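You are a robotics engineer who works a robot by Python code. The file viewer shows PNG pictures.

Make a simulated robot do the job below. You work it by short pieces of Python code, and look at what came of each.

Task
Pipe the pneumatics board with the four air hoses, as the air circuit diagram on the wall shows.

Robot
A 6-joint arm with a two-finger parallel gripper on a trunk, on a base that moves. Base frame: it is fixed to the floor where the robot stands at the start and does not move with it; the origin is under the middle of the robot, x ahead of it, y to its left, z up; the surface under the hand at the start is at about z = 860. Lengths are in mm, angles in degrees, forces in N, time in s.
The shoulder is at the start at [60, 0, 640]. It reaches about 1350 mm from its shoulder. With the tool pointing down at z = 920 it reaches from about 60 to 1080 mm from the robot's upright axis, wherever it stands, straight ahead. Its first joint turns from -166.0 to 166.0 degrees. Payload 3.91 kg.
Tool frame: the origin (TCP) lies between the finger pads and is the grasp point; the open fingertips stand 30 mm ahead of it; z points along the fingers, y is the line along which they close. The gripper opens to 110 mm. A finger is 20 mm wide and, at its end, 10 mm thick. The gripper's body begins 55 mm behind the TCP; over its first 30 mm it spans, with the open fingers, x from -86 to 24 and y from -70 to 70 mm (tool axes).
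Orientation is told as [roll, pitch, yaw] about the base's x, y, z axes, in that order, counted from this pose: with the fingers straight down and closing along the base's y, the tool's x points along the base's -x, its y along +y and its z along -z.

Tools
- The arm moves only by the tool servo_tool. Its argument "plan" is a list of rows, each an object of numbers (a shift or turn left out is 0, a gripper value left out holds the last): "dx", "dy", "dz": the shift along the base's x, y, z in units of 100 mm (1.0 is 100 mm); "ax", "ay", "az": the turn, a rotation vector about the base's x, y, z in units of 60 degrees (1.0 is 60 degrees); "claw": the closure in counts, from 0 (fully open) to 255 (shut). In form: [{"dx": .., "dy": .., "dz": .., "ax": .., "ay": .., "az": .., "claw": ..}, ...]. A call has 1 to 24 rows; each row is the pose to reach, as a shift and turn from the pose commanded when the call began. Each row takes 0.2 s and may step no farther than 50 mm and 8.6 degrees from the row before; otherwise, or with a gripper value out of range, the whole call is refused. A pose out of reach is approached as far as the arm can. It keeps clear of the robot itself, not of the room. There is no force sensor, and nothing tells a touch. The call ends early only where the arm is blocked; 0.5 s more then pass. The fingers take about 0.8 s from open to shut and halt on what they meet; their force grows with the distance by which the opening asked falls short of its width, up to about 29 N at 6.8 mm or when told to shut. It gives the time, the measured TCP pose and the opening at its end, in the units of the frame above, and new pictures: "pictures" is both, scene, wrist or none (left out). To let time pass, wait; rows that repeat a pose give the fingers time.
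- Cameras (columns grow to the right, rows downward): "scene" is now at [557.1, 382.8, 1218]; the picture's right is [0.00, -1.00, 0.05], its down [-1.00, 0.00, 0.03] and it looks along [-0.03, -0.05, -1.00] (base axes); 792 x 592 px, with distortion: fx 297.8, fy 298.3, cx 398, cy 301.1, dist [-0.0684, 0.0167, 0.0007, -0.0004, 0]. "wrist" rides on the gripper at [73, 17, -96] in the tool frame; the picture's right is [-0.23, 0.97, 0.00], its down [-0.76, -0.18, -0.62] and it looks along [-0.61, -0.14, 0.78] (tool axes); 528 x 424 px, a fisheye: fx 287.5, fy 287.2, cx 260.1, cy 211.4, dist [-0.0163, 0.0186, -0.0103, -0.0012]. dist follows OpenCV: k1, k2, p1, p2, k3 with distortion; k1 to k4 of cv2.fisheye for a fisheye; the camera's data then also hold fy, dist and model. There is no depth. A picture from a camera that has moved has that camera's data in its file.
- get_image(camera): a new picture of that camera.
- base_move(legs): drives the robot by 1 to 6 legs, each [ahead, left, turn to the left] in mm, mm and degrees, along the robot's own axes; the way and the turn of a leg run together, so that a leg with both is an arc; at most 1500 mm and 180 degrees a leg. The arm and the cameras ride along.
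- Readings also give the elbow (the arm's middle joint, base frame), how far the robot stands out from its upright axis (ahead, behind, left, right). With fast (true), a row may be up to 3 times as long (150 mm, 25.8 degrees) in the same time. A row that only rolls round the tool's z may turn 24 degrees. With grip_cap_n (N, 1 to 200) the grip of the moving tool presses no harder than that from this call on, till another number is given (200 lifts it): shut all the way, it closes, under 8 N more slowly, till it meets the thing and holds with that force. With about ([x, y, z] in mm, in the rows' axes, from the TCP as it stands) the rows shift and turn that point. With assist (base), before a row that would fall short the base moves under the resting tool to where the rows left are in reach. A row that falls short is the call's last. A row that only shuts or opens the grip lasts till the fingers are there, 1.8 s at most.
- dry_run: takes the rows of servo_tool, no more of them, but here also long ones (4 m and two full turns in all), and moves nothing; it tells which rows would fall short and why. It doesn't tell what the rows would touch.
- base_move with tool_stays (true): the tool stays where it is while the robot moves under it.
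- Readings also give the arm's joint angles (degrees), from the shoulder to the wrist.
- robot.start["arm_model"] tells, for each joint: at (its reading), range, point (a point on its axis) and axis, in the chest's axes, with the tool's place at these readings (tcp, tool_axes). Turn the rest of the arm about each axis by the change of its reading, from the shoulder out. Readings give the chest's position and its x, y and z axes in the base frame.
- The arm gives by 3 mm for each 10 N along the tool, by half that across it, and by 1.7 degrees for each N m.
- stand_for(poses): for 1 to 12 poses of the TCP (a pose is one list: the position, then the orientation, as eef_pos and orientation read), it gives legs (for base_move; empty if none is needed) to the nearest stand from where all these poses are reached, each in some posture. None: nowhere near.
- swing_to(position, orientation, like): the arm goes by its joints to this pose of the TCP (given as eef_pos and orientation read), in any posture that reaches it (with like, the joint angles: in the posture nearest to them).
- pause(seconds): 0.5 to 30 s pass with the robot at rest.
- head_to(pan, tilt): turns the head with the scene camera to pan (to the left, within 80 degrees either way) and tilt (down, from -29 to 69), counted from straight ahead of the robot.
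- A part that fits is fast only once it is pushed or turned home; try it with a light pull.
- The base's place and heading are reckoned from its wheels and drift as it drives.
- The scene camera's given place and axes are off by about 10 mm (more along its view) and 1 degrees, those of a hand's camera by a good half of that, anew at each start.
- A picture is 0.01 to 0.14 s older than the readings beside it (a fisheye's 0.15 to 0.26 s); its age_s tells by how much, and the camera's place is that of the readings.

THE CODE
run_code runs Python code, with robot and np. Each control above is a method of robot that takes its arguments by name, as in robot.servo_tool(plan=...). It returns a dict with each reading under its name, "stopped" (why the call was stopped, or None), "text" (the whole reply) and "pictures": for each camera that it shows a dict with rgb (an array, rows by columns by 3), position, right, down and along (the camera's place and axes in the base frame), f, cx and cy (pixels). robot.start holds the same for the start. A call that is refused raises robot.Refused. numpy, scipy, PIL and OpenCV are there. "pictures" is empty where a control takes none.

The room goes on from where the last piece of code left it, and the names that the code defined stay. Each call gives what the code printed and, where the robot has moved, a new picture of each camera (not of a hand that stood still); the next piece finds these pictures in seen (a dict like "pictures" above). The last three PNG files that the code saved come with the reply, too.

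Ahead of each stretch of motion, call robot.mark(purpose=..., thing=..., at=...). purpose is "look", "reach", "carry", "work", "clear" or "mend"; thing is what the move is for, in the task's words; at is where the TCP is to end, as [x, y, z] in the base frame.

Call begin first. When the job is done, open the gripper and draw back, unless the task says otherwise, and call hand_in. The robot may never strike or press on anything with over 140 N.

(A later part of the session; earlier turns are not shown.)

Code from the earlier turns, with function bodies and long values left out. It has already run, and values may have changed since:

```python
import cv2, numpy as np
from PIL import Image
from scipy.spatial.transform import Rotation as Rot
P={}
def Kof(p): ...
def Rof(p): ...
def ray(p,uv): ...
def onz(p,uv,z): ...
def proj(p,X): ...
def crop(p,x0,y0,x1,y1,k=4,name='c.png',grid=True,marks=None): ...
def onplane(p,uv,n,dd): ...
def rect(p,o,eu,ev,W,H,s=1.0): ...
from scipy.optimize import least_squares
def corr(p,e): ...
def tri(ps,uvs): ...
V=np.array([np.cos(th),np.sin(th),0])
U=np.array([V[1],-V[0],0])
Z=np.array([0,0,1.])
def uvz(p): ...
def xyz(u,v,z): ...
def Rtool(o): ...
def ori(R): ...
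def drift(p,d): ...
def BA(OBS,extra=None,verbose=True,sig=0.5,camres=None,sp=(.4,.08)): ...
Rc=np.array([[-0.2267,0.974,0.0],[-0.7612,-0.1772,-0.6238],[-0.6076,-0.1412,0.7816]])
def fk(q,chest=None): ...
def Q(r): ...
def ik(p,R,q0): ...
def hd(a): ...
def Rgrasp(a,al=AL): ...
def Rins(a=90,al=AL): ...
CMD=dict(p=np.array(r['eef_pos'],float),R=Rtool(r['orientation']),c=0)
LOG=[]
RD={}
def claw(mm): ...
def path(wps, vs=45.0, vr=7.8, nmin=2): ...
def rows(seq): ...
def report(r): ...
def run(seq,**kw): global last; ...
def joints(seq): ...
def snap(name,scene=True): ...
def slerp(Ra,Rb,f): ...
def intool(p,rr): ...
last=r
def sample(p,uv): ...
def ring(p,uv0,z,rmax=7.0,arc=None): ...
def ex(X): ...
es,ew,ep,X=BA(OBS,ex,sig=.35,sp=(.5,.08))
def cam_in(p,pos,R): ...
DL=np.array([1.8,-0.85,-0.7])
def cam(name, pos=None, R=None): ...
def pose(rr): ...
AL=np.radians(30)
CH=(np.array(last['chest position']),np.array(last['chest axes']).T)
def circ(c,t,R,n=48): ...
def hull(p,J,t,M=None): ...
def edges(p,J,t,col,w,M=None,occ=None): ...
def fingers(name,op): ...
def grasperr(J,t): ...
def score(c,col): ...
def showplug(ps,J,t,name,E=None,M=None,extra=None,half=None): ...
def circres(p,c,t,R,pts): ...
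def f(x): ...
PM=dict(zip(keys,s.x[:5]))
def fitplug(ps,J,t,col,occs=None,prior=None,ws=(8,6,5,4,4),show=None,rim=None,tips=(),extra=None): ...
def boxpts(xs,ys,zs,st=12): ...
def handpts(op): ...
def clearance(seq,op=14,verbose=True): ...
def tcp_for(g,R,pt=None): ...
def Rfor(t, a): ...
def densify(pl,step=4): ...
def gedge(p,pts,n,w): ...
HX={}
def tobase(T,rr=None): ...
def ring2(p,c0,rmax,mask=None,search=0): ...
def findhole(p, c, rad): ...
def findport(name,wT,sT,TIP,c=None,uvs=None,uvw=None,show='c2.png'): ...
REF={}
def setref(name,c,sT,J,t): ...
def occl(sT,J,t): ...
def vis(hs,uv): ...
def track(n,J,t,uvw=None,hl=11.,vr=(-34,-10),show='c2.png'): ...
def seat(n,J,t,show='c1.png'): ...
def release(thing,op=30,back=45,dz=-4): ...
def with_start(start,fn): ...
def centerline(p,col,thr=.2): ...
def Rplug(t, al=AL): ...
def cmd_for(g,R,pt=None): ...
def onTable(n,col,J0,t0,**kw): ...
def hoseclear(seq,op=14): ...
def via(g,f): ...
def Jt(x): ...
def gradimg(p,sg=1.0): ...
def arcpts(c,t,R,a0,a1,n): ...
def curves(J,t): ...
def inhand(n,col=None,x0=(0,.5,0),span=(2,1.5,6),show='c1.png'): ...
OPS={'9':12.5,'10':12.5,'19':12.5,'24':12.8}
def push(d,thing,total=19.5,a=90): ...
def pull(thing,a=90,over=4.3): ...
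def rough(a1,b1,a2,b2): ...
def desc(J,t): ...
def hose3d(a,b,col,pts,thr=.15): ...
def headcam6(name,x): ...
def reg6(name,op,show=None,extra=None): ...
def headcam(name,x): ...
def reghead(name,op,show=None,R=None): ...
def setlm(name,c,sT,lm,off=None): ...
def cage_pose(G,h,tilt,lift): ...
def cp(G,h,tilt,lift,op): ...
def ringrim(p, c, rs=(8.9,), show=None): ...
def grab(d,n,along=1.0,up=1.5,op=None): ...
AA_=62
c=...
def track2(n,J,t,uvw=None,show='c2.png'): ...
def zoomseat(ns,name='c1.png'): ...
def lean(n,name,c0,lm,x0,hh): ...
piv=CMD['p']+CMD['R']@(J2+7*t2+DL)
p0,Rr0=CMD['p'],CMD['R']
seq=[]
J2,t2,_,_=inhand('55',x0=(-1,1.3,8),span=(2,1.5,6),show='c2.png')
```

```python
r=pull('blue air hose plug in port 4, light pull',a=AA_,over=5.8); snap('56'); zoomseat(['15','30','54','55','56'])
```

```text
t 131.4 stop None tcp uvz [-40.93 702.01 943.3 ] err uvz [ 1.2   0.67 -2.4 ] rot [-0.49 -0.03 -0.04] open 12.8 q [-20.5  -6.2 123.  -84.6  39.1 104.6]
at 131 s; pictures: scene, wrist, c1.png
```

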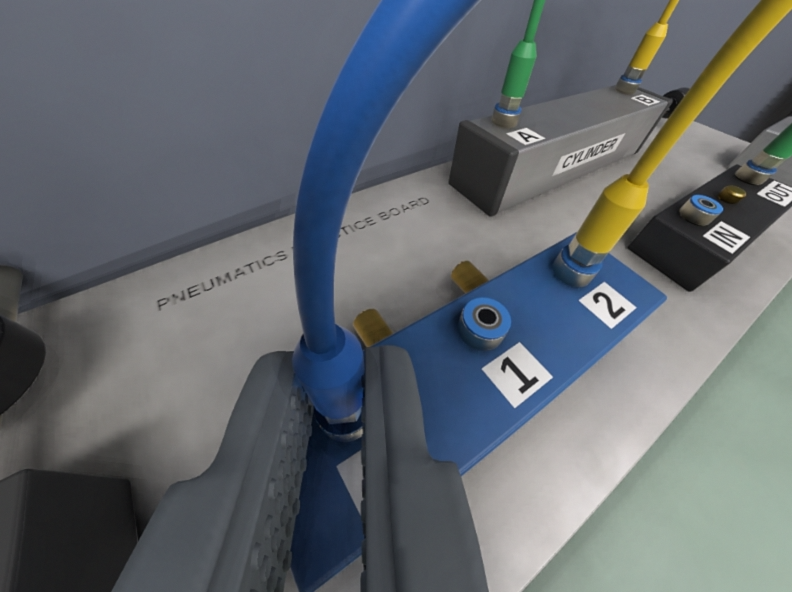

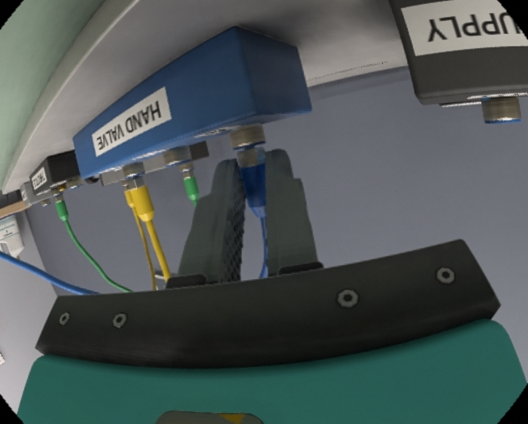

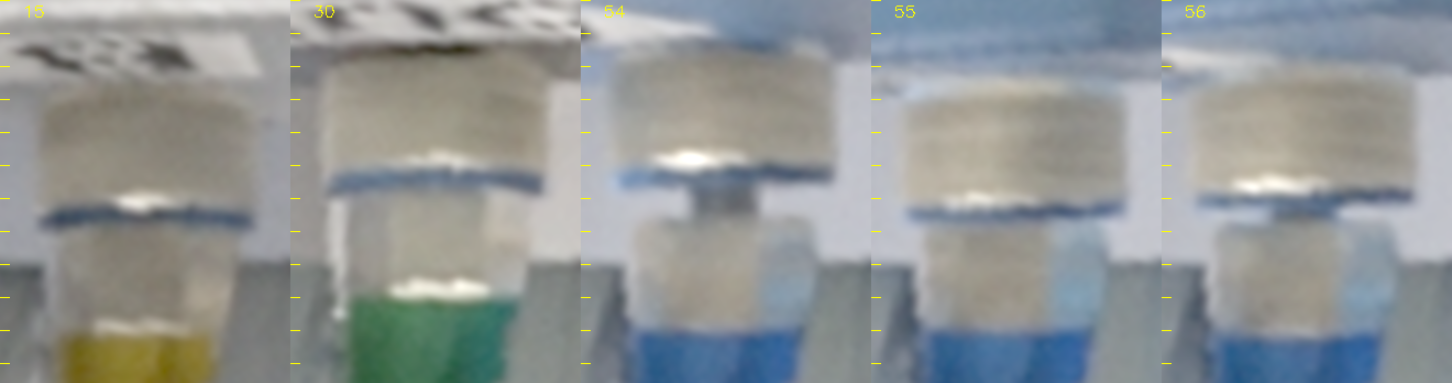

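```python
J2,t2,_,_=inhand('56',x0=(-1.3,1.2,9),span=(1.5,1,3),show=None)
pn=CMD['p']-Z*5+hd(AA_)*1.0; Rn=CMD['R']; Jc=pn+Rn@(J2+DL)
Rnew=Rins(AA_,AL); Jh,th=Jt([2.8,4.2,0,0.1,0]); pnew=Jc-Rnew@(Jh+DL); print(uvz(pnew-pn),np.degrees(Rot.from_matrix(Rnew@Rn.T).magnitude()))
robot.mark(purpose='mend',thing='blue air hose plug in port 4, deeper grip',at=[float(v) for v in pnew])
seq=[(pn,Rn,255.),(pn,Rn,claw(21)),((pn+pnew)/2,slerp(Rn,Rnew,.5),claw(21)),(pnew,Rnew,claw(21))]
r=run(seq); snap('57'); zoomseat(['55','56','57'],'c2.png')
J,t,wT,sT=inhand('57',x0=(2.8,4.2,0),span=(2.5,2.4,7.5))
```

```text
head s56 [ 1.26 -1.51 -1.1   0.02] pred [ 1.31 -1.53 -1.11] n 94 med 0.24
in hand: along -1.55 up 1.19 pitch 9.5 y 0.06 yaw -0.6 score 200 tip [20.56 -0.22 34.58]
[1.47 3.01 7.  ] 6.575913229043764
t 132.9 stop None tcp uvz [-41.03 704.2  948.4 ] err uvz [-0.84 -1.03  0.7 ] rot [-0.14 -0.04  0.06] open 20.7 q [-19.6  -6.  120.2 -71.6  38.4  91.9]
head s57 [ 1.39 -1.55 -1.04 -0.13] pred [ 1.4  -1.52 -1.01] n 93 med 0.22
in hand: along 0.60 up 2.73 pitch 1.9 y 0.18 yaw 0.4 score 214 tip [21.68  0.36 37.68]
at 133 s; pictures: scene, wrist, c2.png, c1.png
```

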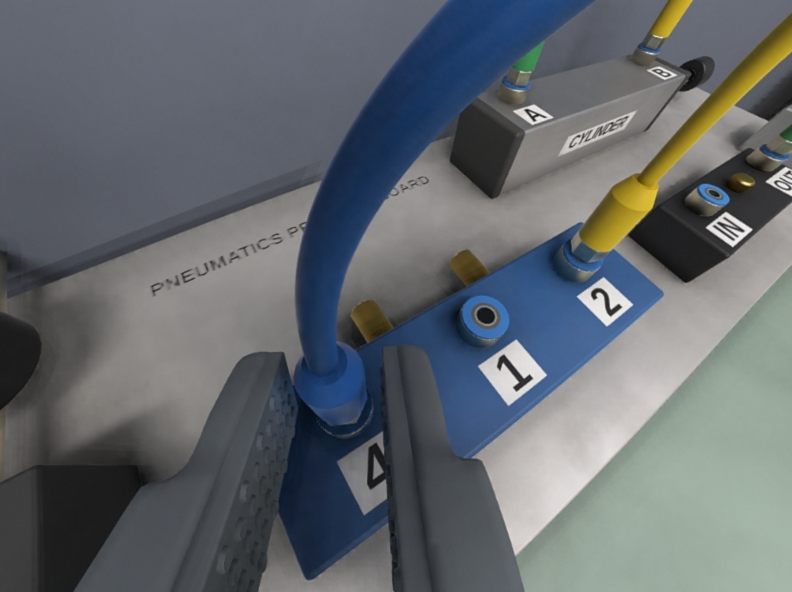

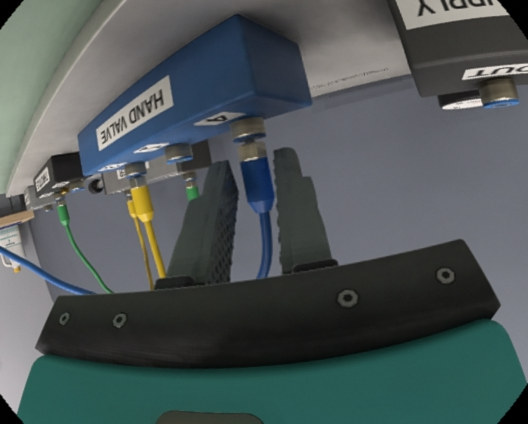

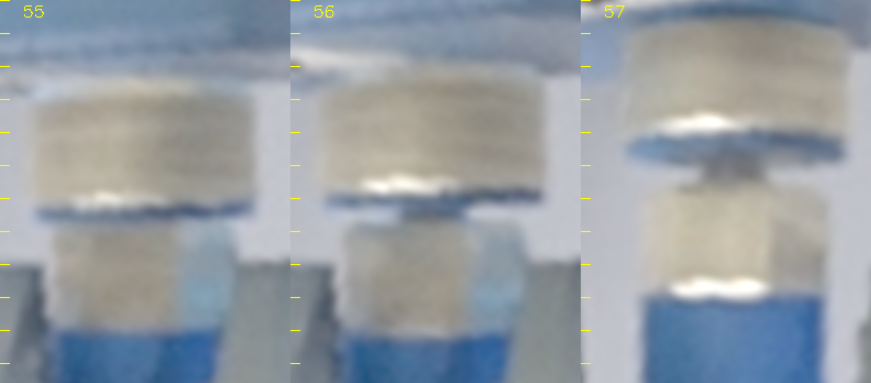

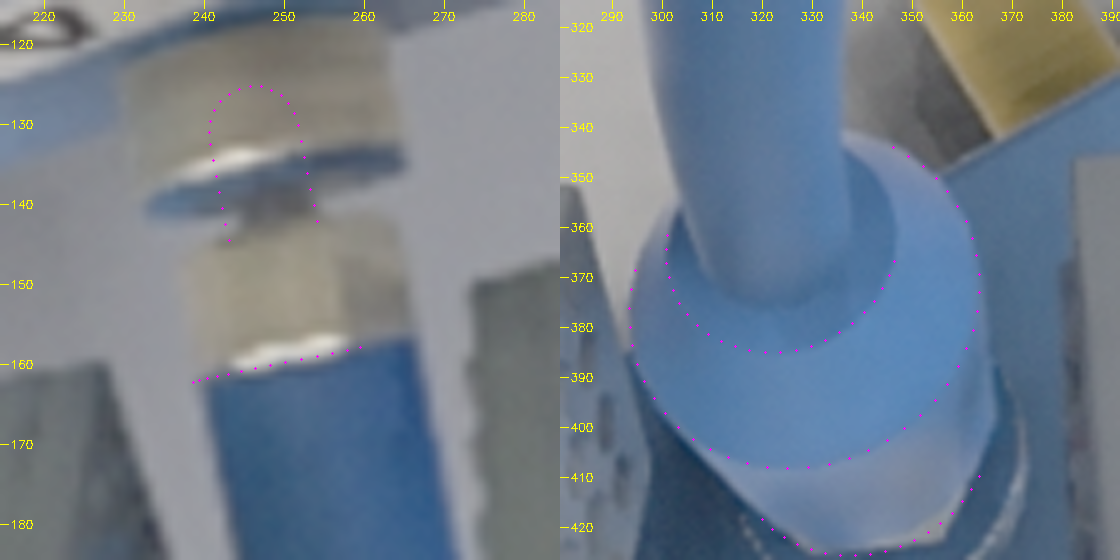

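```python
R_=CMD['R']; pa=CMD['p']+Z*2.4+hd(AA_)*1.0
r=run([(pa,R_,claw(21)),(pa,R_,255.),(pa,R_,255.)]); snap('58')
J,t,wT,sT=inhand('58',x0=(2.8,4,1.5),span=(2,1.8,4.5),show='c2.png')
robot.mark(purpose='work',thing='blue air hose plug into valve port 4',at=[float(v) for v in pa-Z*3])
r=run([(pa-Z*h+hd(AA_)*h*.12,R_,255.) for h in (3,6,9,11.5)]); snap('59')
zoomseat(['29','55','58','59'])
```

```text
t 134.6 stop None tcp uvz [-37.71 705.25 950.2 ] err uvz [ 2.02 -0.87  0.1 ] rot [-0.38  0.14  0.15] open 12.8 q [-19.5  -6.2 120.  -70.8  38.2  90.9]
head s58 [ 1.34 -1.52 -1.02 -0.11] pred [ 1.41 -1.52 -1.01] n 94 med 0.25
in hand: along 1.86 up 3.20 pitch 1.8 y 0.17 yaw -0.2 score 207 tip [23.    0.06 37.9 ]
t 135.7 stop None tcp uvz [-40.82 703.91 946.6 ] err uvz [-1.75 -3.43  8.  ] rot [ 0.53 -0.28  0.14] open 12.7 q [-19.6  -5.9 120.5 -73.2  38.1  93.3]
at 136 s; pictures: scene, wrist, c2.png, c1.png
```

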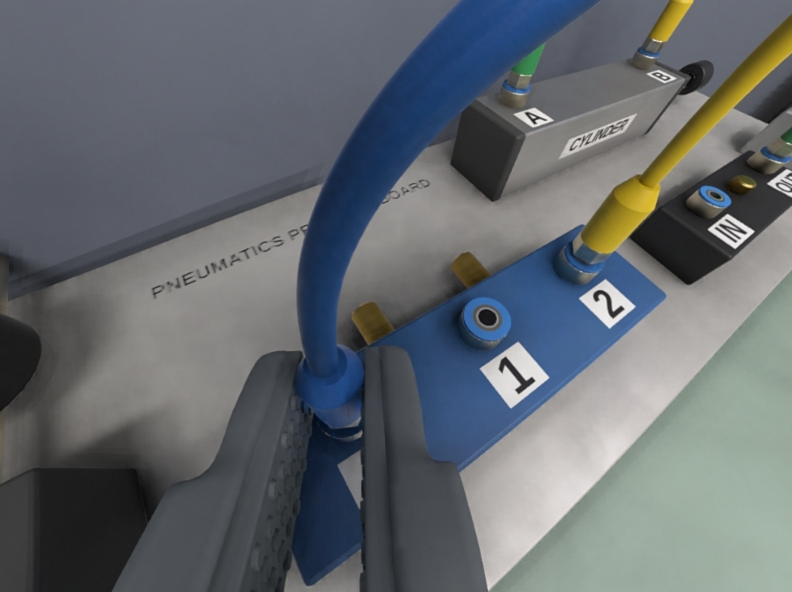

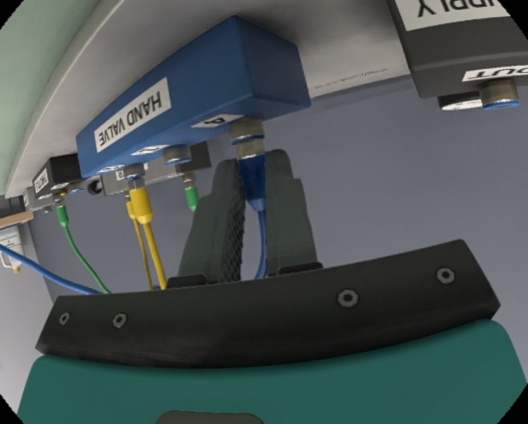

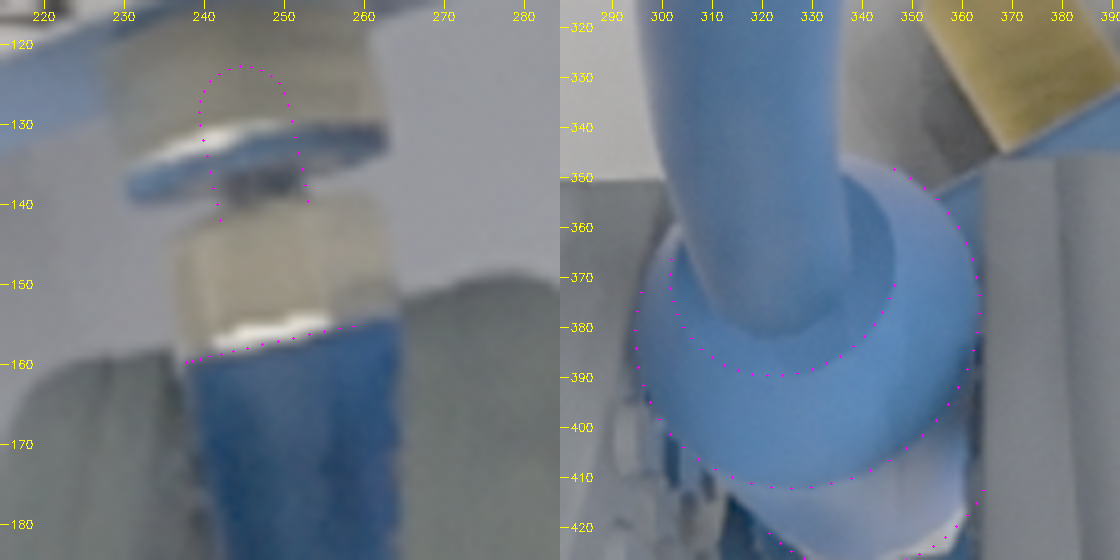

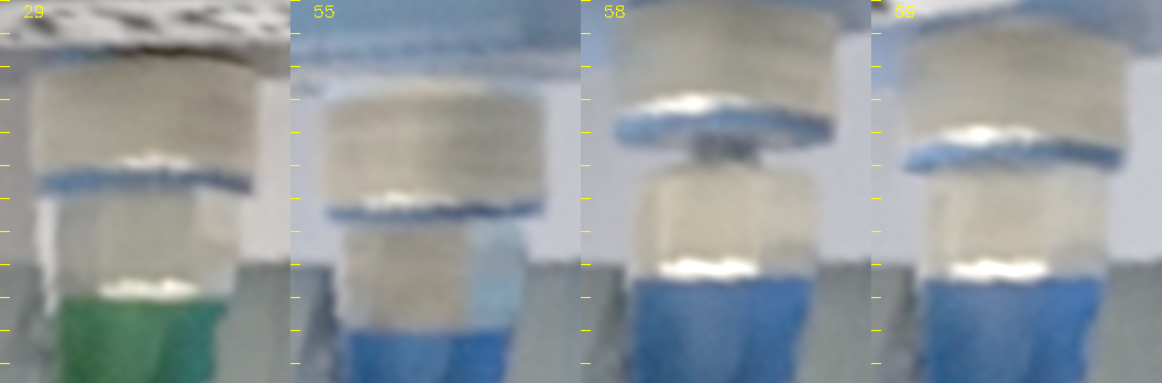

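```python
p1=CMD['p']
r=run([(p1-Z*h+hd(AA_)*h*.25,R_,255.) for h in (2,4,5.5)]); snap('60')
zoomseat(['29','36','46','59','60'])
J2,t2,_,_=inhand('60',x0=(1.8,3.2,1.8),span=(2,1.5,4.5),show='c2.png'); print(uvz(pose(last)[1]@t2)*57.3)
```

```text
t 136.7 stop None tcp uvz [-40.9  703.72 946.1 ] err uvz [-2.47 -4.83 13.  ] rot [ 1.08 -0.52  0.12] open 12.8 q [-19.6  -5.8 120.7 -74.4  38.1  94.5]
head s60 [ 1.35 -1.51 -1.03 -0.12] pred [ 1.38 -1.52 -1.04] n 94 med 0.23
in hand: along 1.82 up 2.97 pitch 4.5 y -0.02 yaw -1.0 score 205 tip [23.42 -0.48 36.96]
[ -0.72  -3.31 -57.2 ]
at 137 s; pictures: scene, wrist, c1.png, c2.png
```

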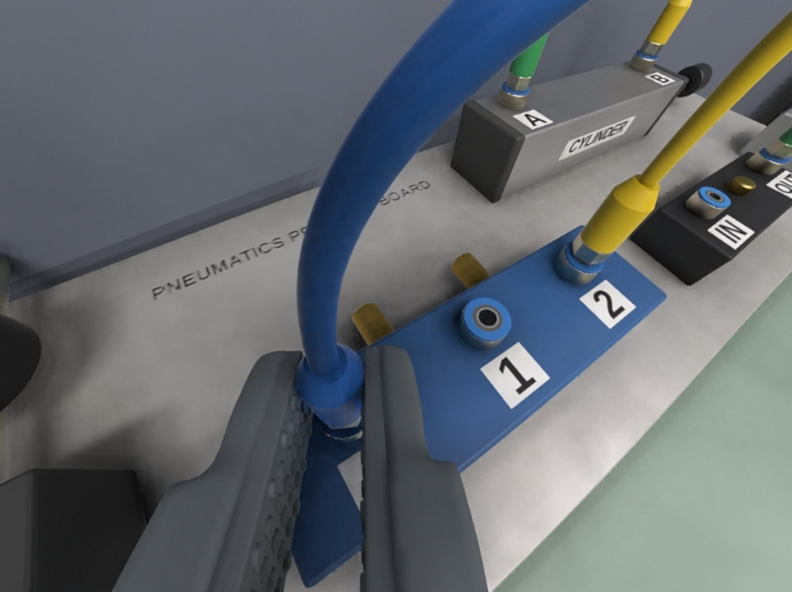

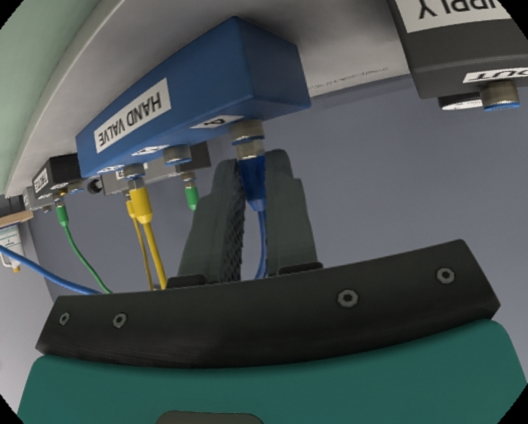

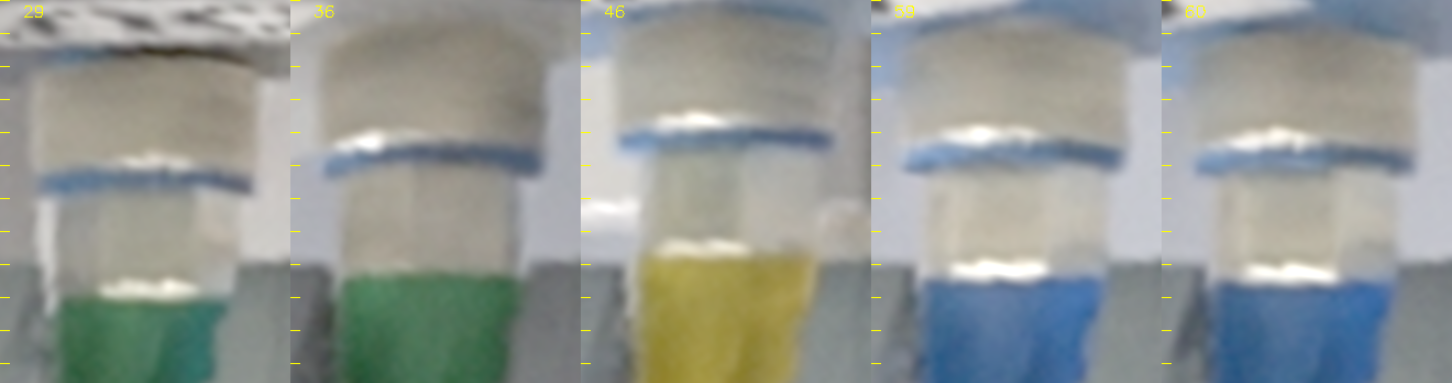

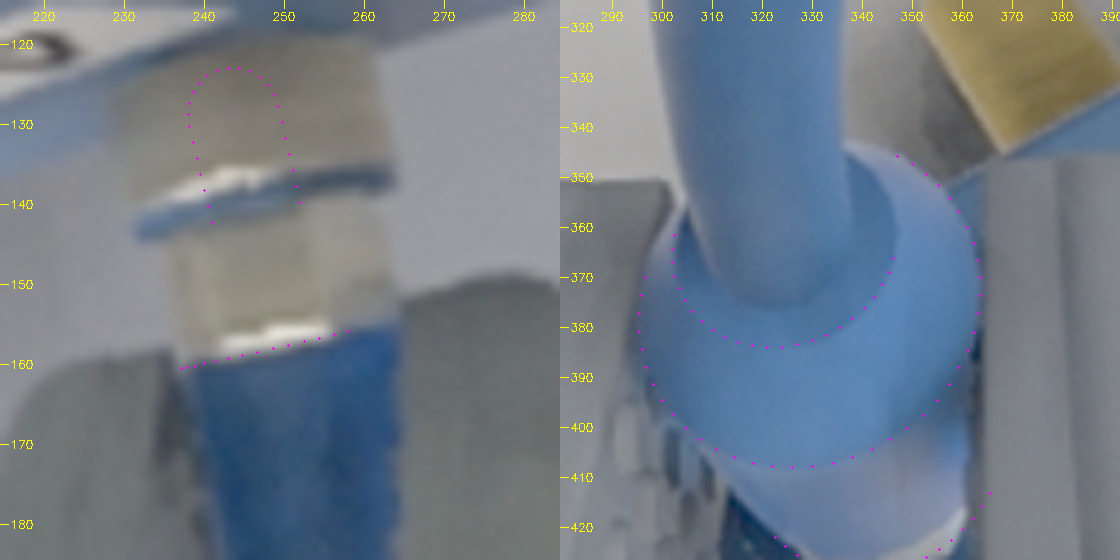

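```python
p1=CMD['p']
r=run([(p1-hd(AA_)*h,R_,255.) for h in (1.2,2.2)]); snap('61')
J2,t2,_,_=inhand('61',x0=(1.8,3.1,3.5),span=(1.5,1,4.5),show='c2.png'); print(uvz(pose(last)[1]@t2)*57.3)
p1=CMD['p']; robot.mark(purpose='work',thing='blue air hose plug in port 4, light pull',at=[float(v) for v in p1+Z*20])
r=run([(p1+Z*h-hd(AA_)*h*.08,R_,255.) for h in (6,12,17,20.5)]); snap('62')
zoomseat(['29','59','60','61','62'])
```

```text
t 137.2 stop None tcp uvz [-40.23 704.85 946.6 ] err uvz [-0.77 -1.75 13.5 ] rot [ 1.31 -0.53  0.3 ] open 12.8 q [-19.7  -5.8 120.8 -74.9  38.   95. ]
head s61 [ 1.35 -1.51 -1.02 -0.13] pred [ 1.38 -1.52 -1.04] n 95 med 0.21
in hand: along 1.82 up 2.97 pitch 4.5 y -0.06 yaw -1.1 score 204 tip [23.41 -0.6  36.96]
[ -0.56  -3.16 -57.21]
t 139.3 stop None tcp uvz [-37.87 704.56 954.7 ] err uvz [ 2.36 -0.6   1.1 ] rot [ 0.02 -0.18  0.08] open 12.8 q [-19.5  -6.4 119.7 -70.9  38.5  90.7]
at 139 s; pictures: scene, wrist, c2.png, c1.png
```

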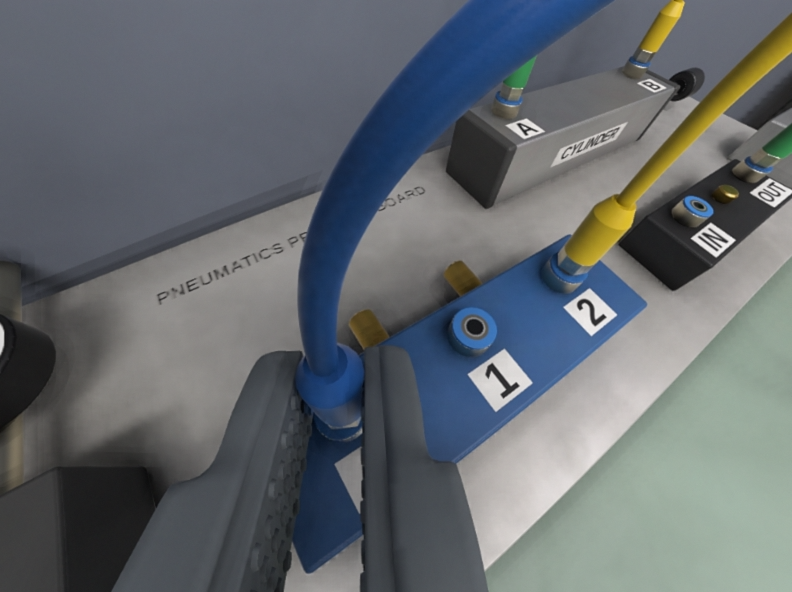

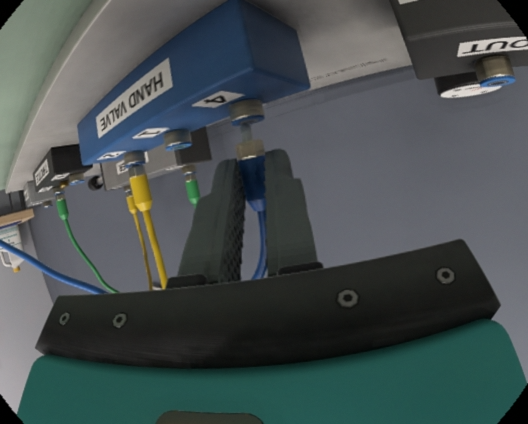

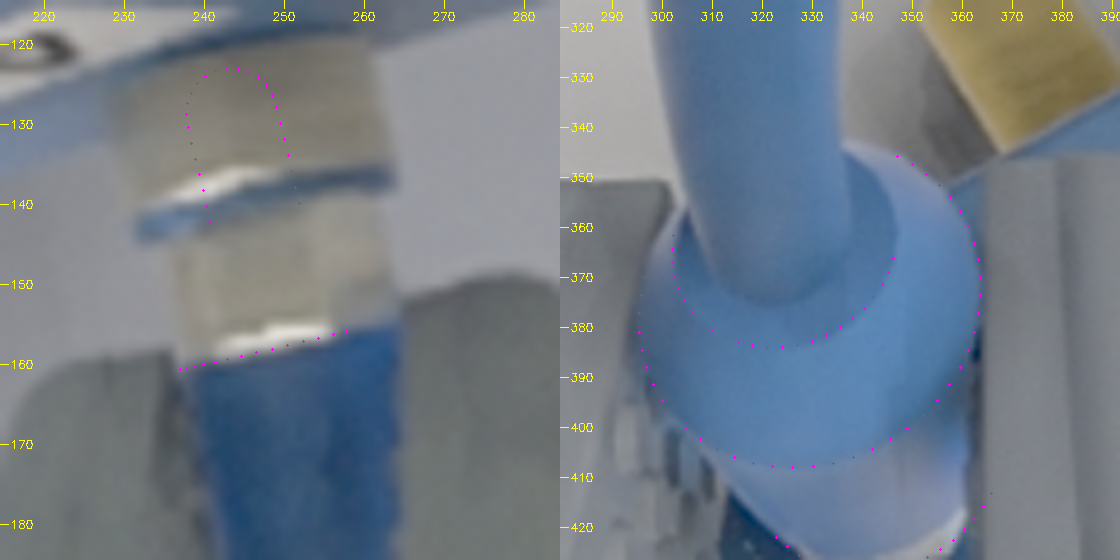

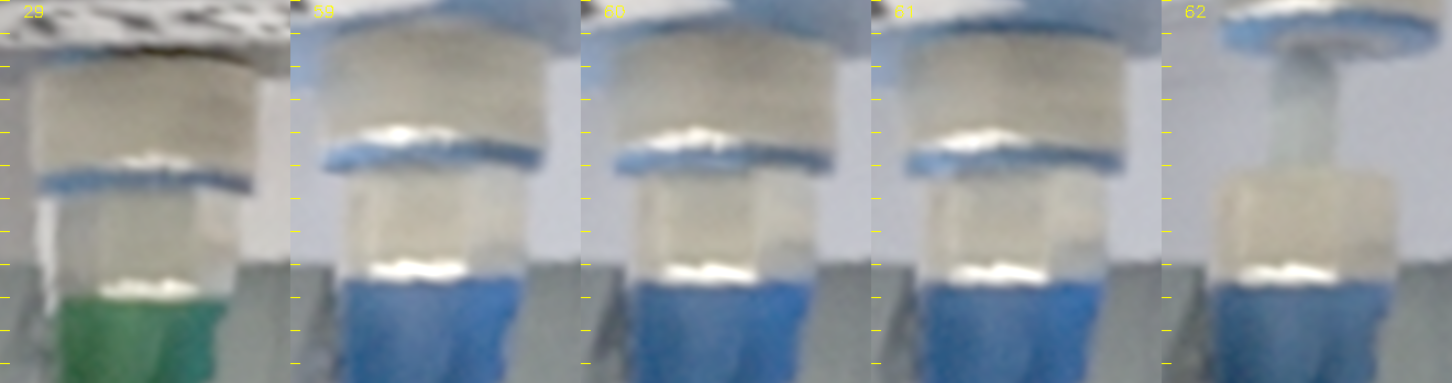

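```python
def zoomport(k,n,rr,half=17,S=300,up=6):
    T=cam(k) if k[0]=='w' else headcam(k,HX[k]); q=tobase(T,rr); c_=X[n]+Z*up+xyz(0,-2.5,-2)
    dv=c_-q['position']; dv/=np.linalg.norm(dv); ex_=np.cross(dv,Z); ex_/=np.linalg.norm(ex_); ey=np.cross(dv,ex_)
    im=rect(q,c_-half*ex_-half*ey,ex_,ey,2*half,2*half,S/(2*half)); im=(np.sqrt(np.clip(im/200.,0,1))*255).astype(np.uint8)[:S-1,:S-1].copy(); cv2.putText(im,n+' '+k,(4,14),0,.5,(255,255,0),1); return im
for n in ['62','29','47']: reghead('s'+n,RD['w'+n]['opening'])
Image.fromarray(np.vstack([np.hstack([zoomport(k,n,RD['w'+k[1:]]) for k,n in row]) for row in [[('w62','p2'),('w60','p2'),('w47','fOUT'),('w62','A')],[('s29','B'),('w27','B'),('s47','A'),('w35','fOUT')]]])).save('c1.png')
```

```text
head s62 [ 1.38 -1.51 -0.99 -0.14] pred [ 1.4  -1.52 -1.02] n 94 med 0.24
head s29 [ 1.44 -0.94 -1.   -0.02] pred [ 1.4  -0.95 -1.08] n 94 med 0.24
head s47 [ 1.34 -1.53 -1.01  0.2 ] pred [ 1.38 -1.52 -1.04] n 92 med 0.23
at 139 s; pictures: c1.png
```

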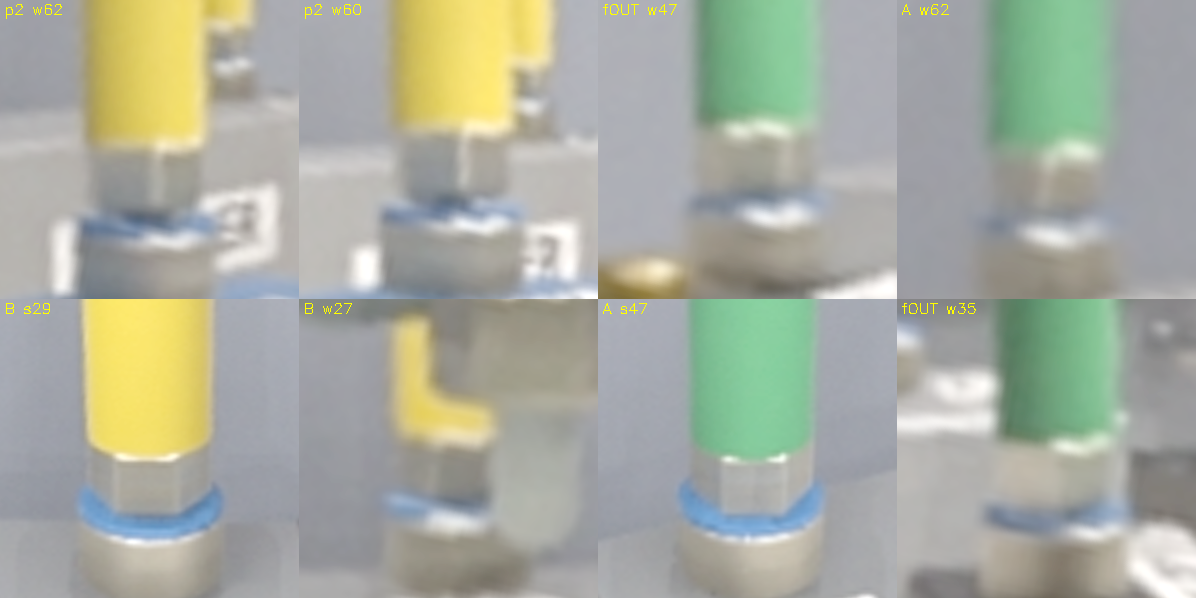

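```python
J,t,wT,sT=inhand('62',x0=(1.8,3,4),span=(1,.9,3),show='c1.png')
J,t=Jt([1.85,2.95,3.5,.05,-.5]); TIP=J+PM['Lt']*t
d=track2('62',J,t,uvw=(246.6,119.6)); print(uvz(pose(last)[1]@t)*57.3)
```

```text
head s62 [ 1.38 -1.51 -0.99 -0.14] pred [ 1.4  -1.52 -1.02] n 94 med 0.24
in hand: along 1.88 up 2.95 pitch 4.5 y 0.14 yaw -0.1 score 218 tip [23.46  0.1  37.01]
head s62 [ 1.38 -1.51 -0.99 -0.14] pred [ 1.4  -1.52 -1.02] n 94 med 0.24
port moved in reading [ 1.48  1.1  -2.61] res [ 0.18  0.72 -0.16  0.77] px [246.6 119.6] [474.4  326.36]
port - tip (u,v,z) [-0.38  2.87 -1.62]
[ -1.02  -3.31 -57.2 ]
at 139 s; pictures: c1.png, c2.png
```

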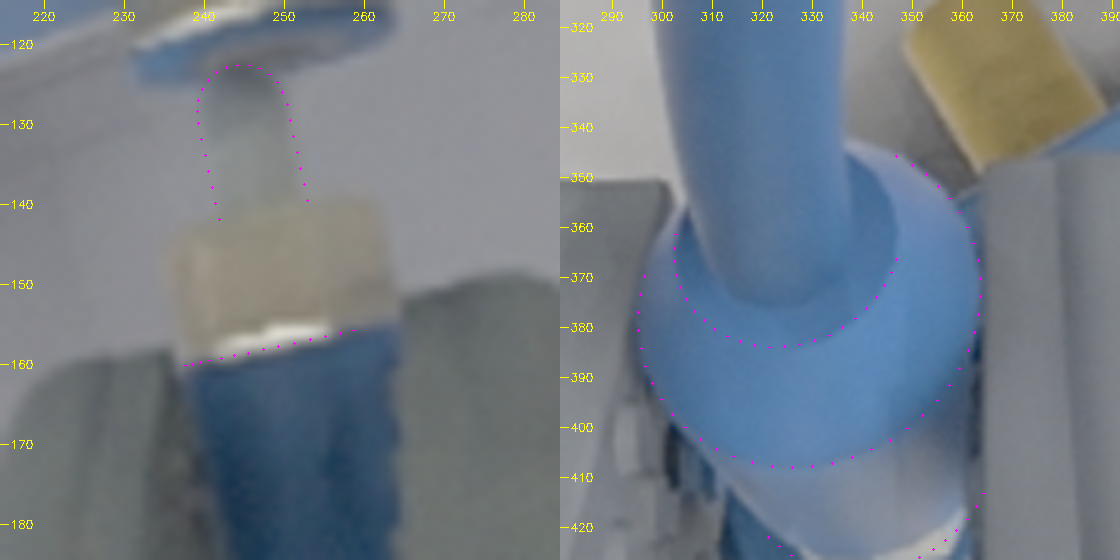

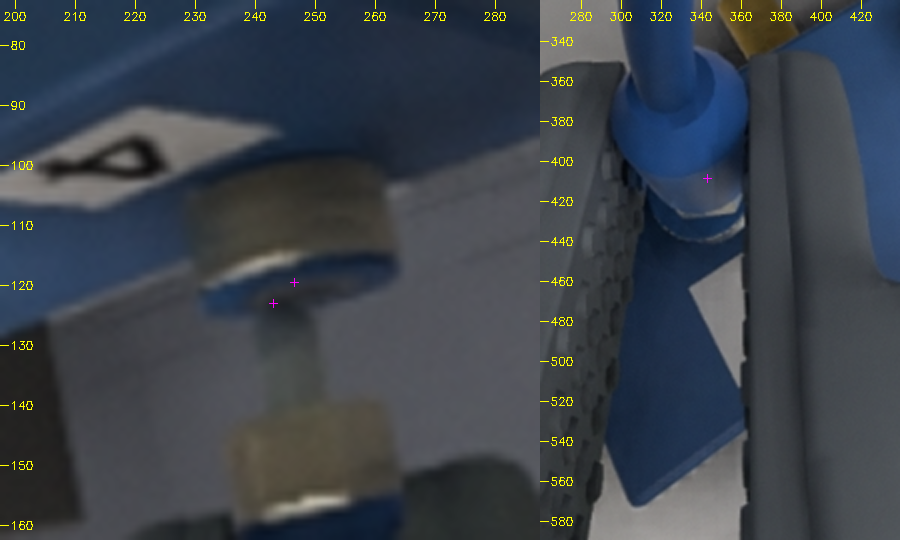

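```python
def cmd_of(n):
    ck=RD['w'+n]['clock']; return [l[0] for l in LOG if l[1]['clock']==ck][-1]
def give(n):
    rr=RD['w'+n]; cm=cmd_of(n); ch=(np.array(rr['chest position']),np.array(rr['chest axes']).T)
    pf,Rf=fk(Q(rr),ch); pf0,_=fk(Q(rr),CH)
    e1=(np.array(rr['eef_pos'])-cm['p'])[2]; e2=(pf-cm['p'])[2]; e2b=(pf0-cm['p'])[2]
    Rw=Rof(P['w'+n])@Rc; e3=(P['w'+n]['position']-Rw@np.array([73,17,-96.])-cm['p'])[2]
    hh=cm['R'][:,2]*[1,1,0]; hh/=np.linalg.norm(hh); axr=np.cross(hh,Z)
    ro=lambda R:np.degrees(Rot.from_matrix(R@cm['R'].T).as_rotvec())@axr
    return np.array([e1,e2,e2b,e3,ro(Rtool(rr['orientation'])),ro(Rf),ro(Rw),1000*(np.array(rr['chest axes'])[2]@V)])
print('state: z give by eef, fk, fk(no chest), camera | turn by eef, fk, camera | chest tilt')
for grp in [['10','11','12','13','14','15'],['27','28','29','30'],['34','35','36','37'],['44','45','46','47'],['50','51','52','53','54','55','56','57','58','59','60','61','62']]:
    for n in grp: print(n,give(n))
    print()
```

```text
state: z give by eef, fk, fk(no chest), camera | turn by eef, fk, camera | chest tilt
10 [ 0.43  3.71  4.73  1.04  0.01  0.22 -0.11  3.29]
11 [ 0.76  3.93  4.94  0.99  0.01  0.23 -0.04  3.29]
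12 [5.86 8.78 8.29 6.38 0.71 0.81 0.61 2.32]
13 [6.06 9.13 8.65 5.12 0.71 0.88 0.64 2.32]
14 [ 9.26 12.29 11.32  9.    1.12  1.36  1.27  1.73]
15 [-4.74 -0.45 -0.09 -4.74 -0.49 -0.34 -0.52  4.03]

27 [ 0.89  3.07  2.85  0.9  -0.2   0.06 -0.12  2.54]
28 [ 1.16  3.08  2.88  1.55 -0.2   0.01 -0.09  2.51]
29 [10.95 12.01 10.29 10.44  0.9   0.94  0.82  0.78]
30 [-4.6  -1.92 -1.75 -4.09 -0.5  -0.5  -0.69  3.38]

34 [-0.14  4.69  4.72  1.29  0.27  0.28  0.26  3.86]
35 [0.45 4.6  4.55 0.84 0.27 0.27 0.27 3.73]
36 [ 9.72 14.41 13.17 10.    1.18  1.24  1.22  2.43]
37 [-3.5  -0.84  0.82 -4.3   0.17  0.13  0.08  4.49]

44 [ 0.86  2.23  2.16 -0.26 -0.11 -0.01 -0.07  2.34]
45 [ 0.16  2.82  2.76 -0.31 -0.11 -0.02 -0.2   2.34]
46 [ 9.53 13.35 11.43  9.59  1.19  1.32  1.2   0.65]
47 [-1.9  -0.13 -0.71 -4.11 -0.61 -0.52 -0.6   3.06]

50 [ 0.95  3.76  2.93 -0.82 -0.05  0.   -0.12  2.45]
51 [ 1.39  4.87  3.99  1.68 -0.05  0.09 -0.    2.49]
52 [ 8.61 12.59 11.01  9.24  0.96  1.08  1.09  0.78]
53 [10.61 13.71 12.14  8.87  1.18  1.26  1.04  0.69]
54 [-2.1  -0.62  0.31 -1.65 -0.52 -0.43 -0.58  3.25]
55 [ 9.81 12.04 11.27 10.01  1.38  1.47  1.42  0.78]
56 [-2.4  -1.49  0.56 -2.38 -0.43 -0.37 -0.46  3.4 ]
57 [ 0.7   2.63  2.01  0.96 -0.1  -0.04 -0.09  2.49]
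58 [ 0.1   2.69  2.54 -0.03 -0.4  -0.28 -0.41  3.29]
59 [ 8.   10.2   9.65  8.87  0.6   0.7   0.65  1.45]
60 [13.   15.18 14.09 14.92  1.2   1.26  1.2   0.63]
61 [13.5  14.94 13.89 13.73  1.4   1.49  1.36  0.59]
62 [1.1  4.68 4.85 0.98 0.1  0.19 0.11 2.49]
at 139 s; pictures: none, as the robot has not moved
```

```python
Ri=Rfor(t,AA_); tipc=CMD['p']+CMD['R']@(TIP+DL)
pn=tcp_for(tipc+d*[.75,.75,0]+Z*1.5,Ri,TIP)
robot.mark(purpose='mend',thing='blue air hose plug over valve port 4',at=[float(v) for v in pn])
r=run(path([(pn,Ri)],vs=4,vr=3)); snap('63')
d=track2('63',J,t); print(uvz(pose(last)[1]@t)*57.3,give('63'))
```

```text
t 140.2 stop None tcp uvz [-41.07 702.5  953.7 ] err uvz [ 0.27 -2.53 -0.15] rot [ 0.18 -0.31 -0.05] open 12.8 q [-20.2  -6.4 121.2 -78.4  38.9  98.2]
head s63 [ 1.32 -1.51 -1.06 -0.13] pred [ 1.35 -1.53 -1.08] n 95 med 0.21
port moved in reading [-0.03 -0.34 -0.63] res [-0.02  0.13 -0.12 -0.06] px [243.95 123.14] [478.77 329.19]
port - tip (u,v,z) [0.36 1.12 0.04]
[  0.31   0.18 -57.3 ] [-0.15  2.51  2.41 -0.13  0.3   0.31  0.21  2.1 ]
at 141 s; pictures: scene, wrist, c2.png
```

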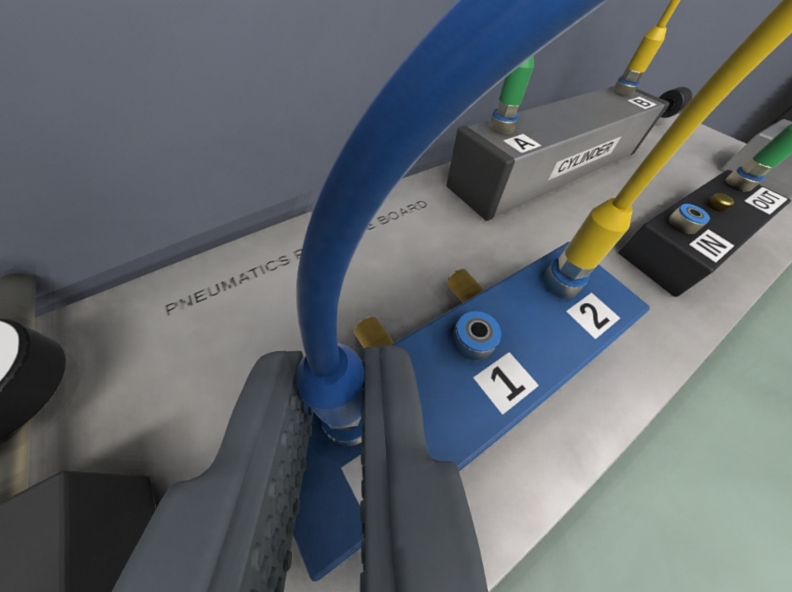

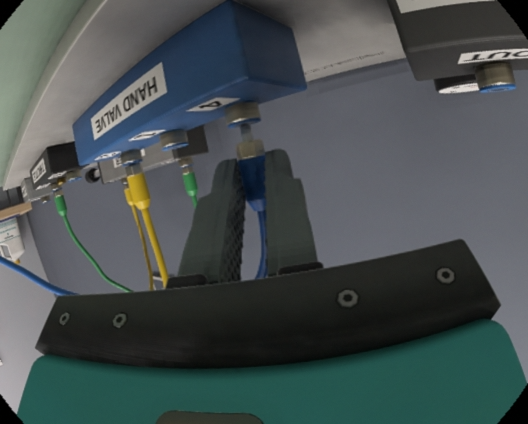

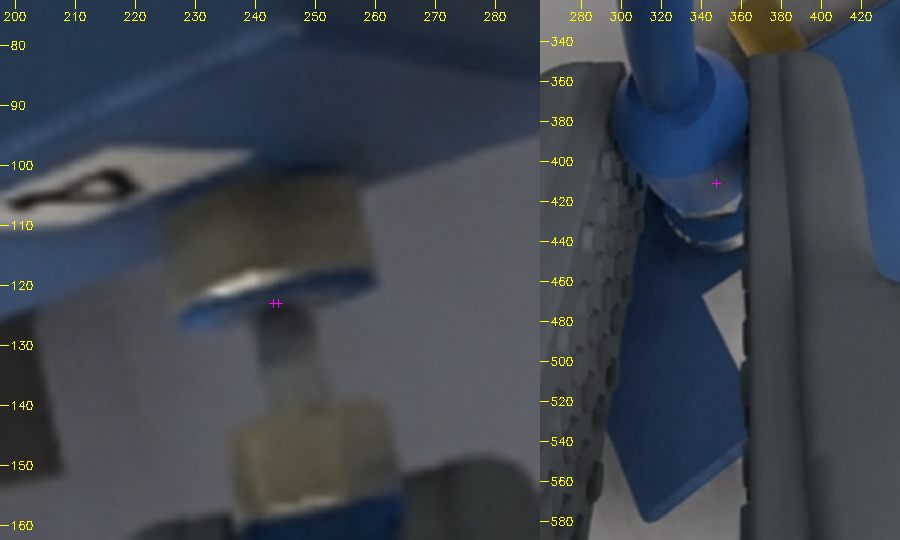

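```python
import inspect
snap('64')
d=track2('64',J,t)
print(give('64'))
Image.fromarray(P['w64']['rgb']).resize((1056,848),Image.LANCZOS).save('c1.png')
Image.fromarray(P['s64']['rgb']).resize((1188,888),Image.LANCZOS).save('c3.png')
print(uvz(CMD['p']),uvz(np.array(last['eef_pos'])))
```

```text
head s64 [ 1.32 -1.51 -1.05 -0.13] pred [ 1.35 -1.53 -1.08] n 95 med 0.24
port moved in reading [-0.03 -0.34 -0.63] res [-0.01  0.12 -0.1  -0.06] px [243.93 123.14] [478.78 329.2 ]
port - tip (u,v,z) [0.36 1.12 0.03]
[-0.15  2.51  2.41 -0.13  0.3   0.31  0.21  2.1 ]
[-41.34 705.02 953.85] [-41.07 702.5  953.7 ]
at 141 s; pictures: c2.png, c1.png, c3.png
```

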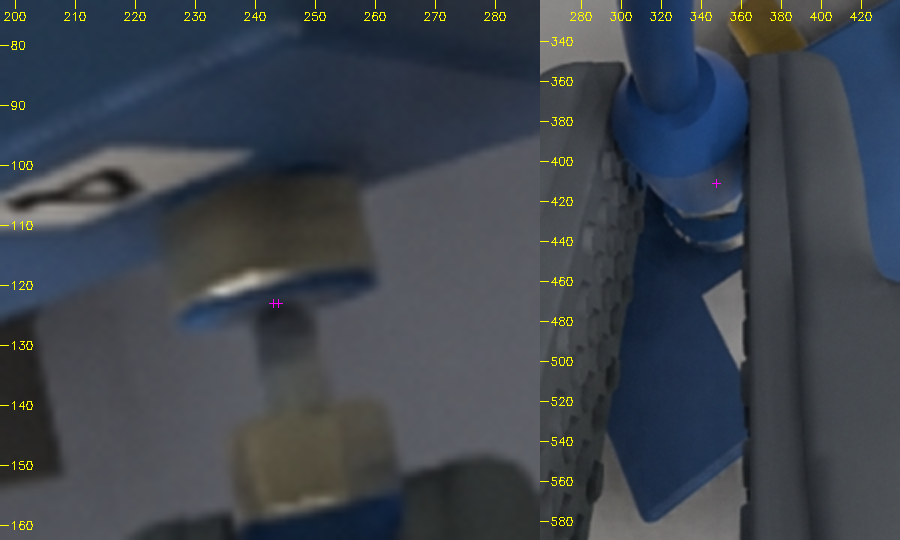

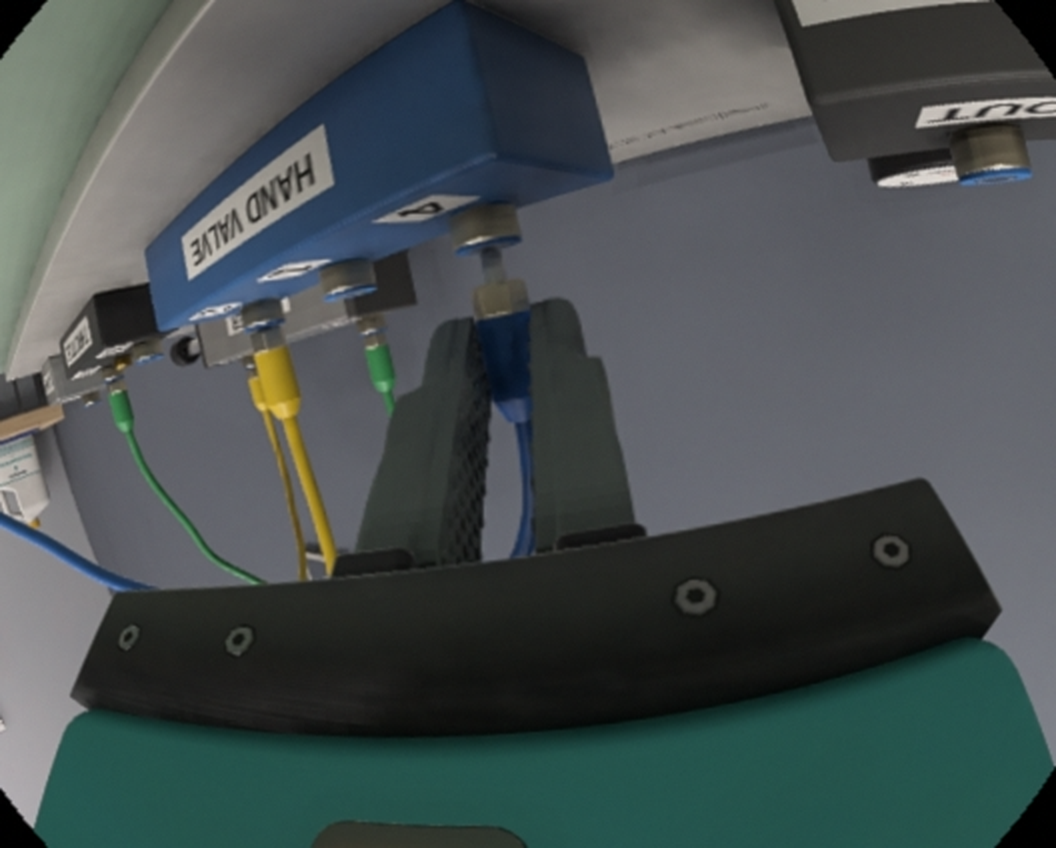

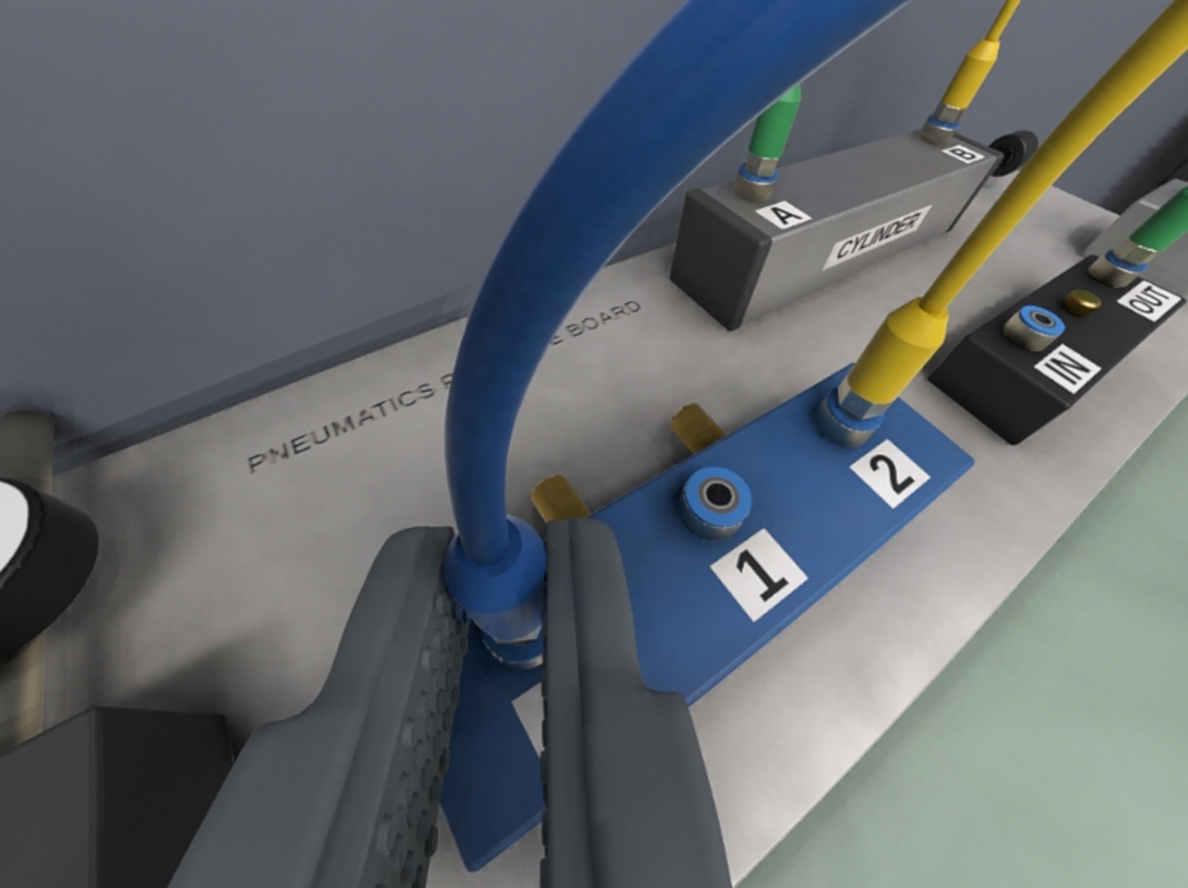

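```python
def push2(d,thing,total=19.5,a=90,comp=.6):
    gap=-d[2]; p0=CMD['p']+d*[1,1,0]; h_=hd(a)
    robot.mark(purpose='work',thing=thing,at=[float(v) for v in p0-Z*(gap+10)])
    hs=([gap*.45,gap+.5] if gap>1.5 else [gap+1.0])+list(gap+np.linspace(3.5,total,6))
    return run([(p0-Z*h+h_*np.clip((h-gap-3)*.05,0,comp),CMD['R'],255.) for h in hs])
dd=0.3*U+0.5*V
push2(dd,'blue hose plug into valve port 4',total=20,a=62)
snap('65'); print(give('65')); zoomseat(['64','65']); seat('65',J,t,'c2.png')
```

```text
t 142.4 stop None tcp uvz [-40.6  702.85 943.6 ] err uvz [ 0.16 -3.2   9.75] rot [ 1.27 -0.61 -0.01] open 12.8 q [-20.3  -5.9 122.3 -82.1  38.8 102.3]
[ 9.75 13.2  11.79 10.35  1.41  1.51  1.44  0.17]
at 142 s; pictures: scene, wrist, c1.png, c2.png
```

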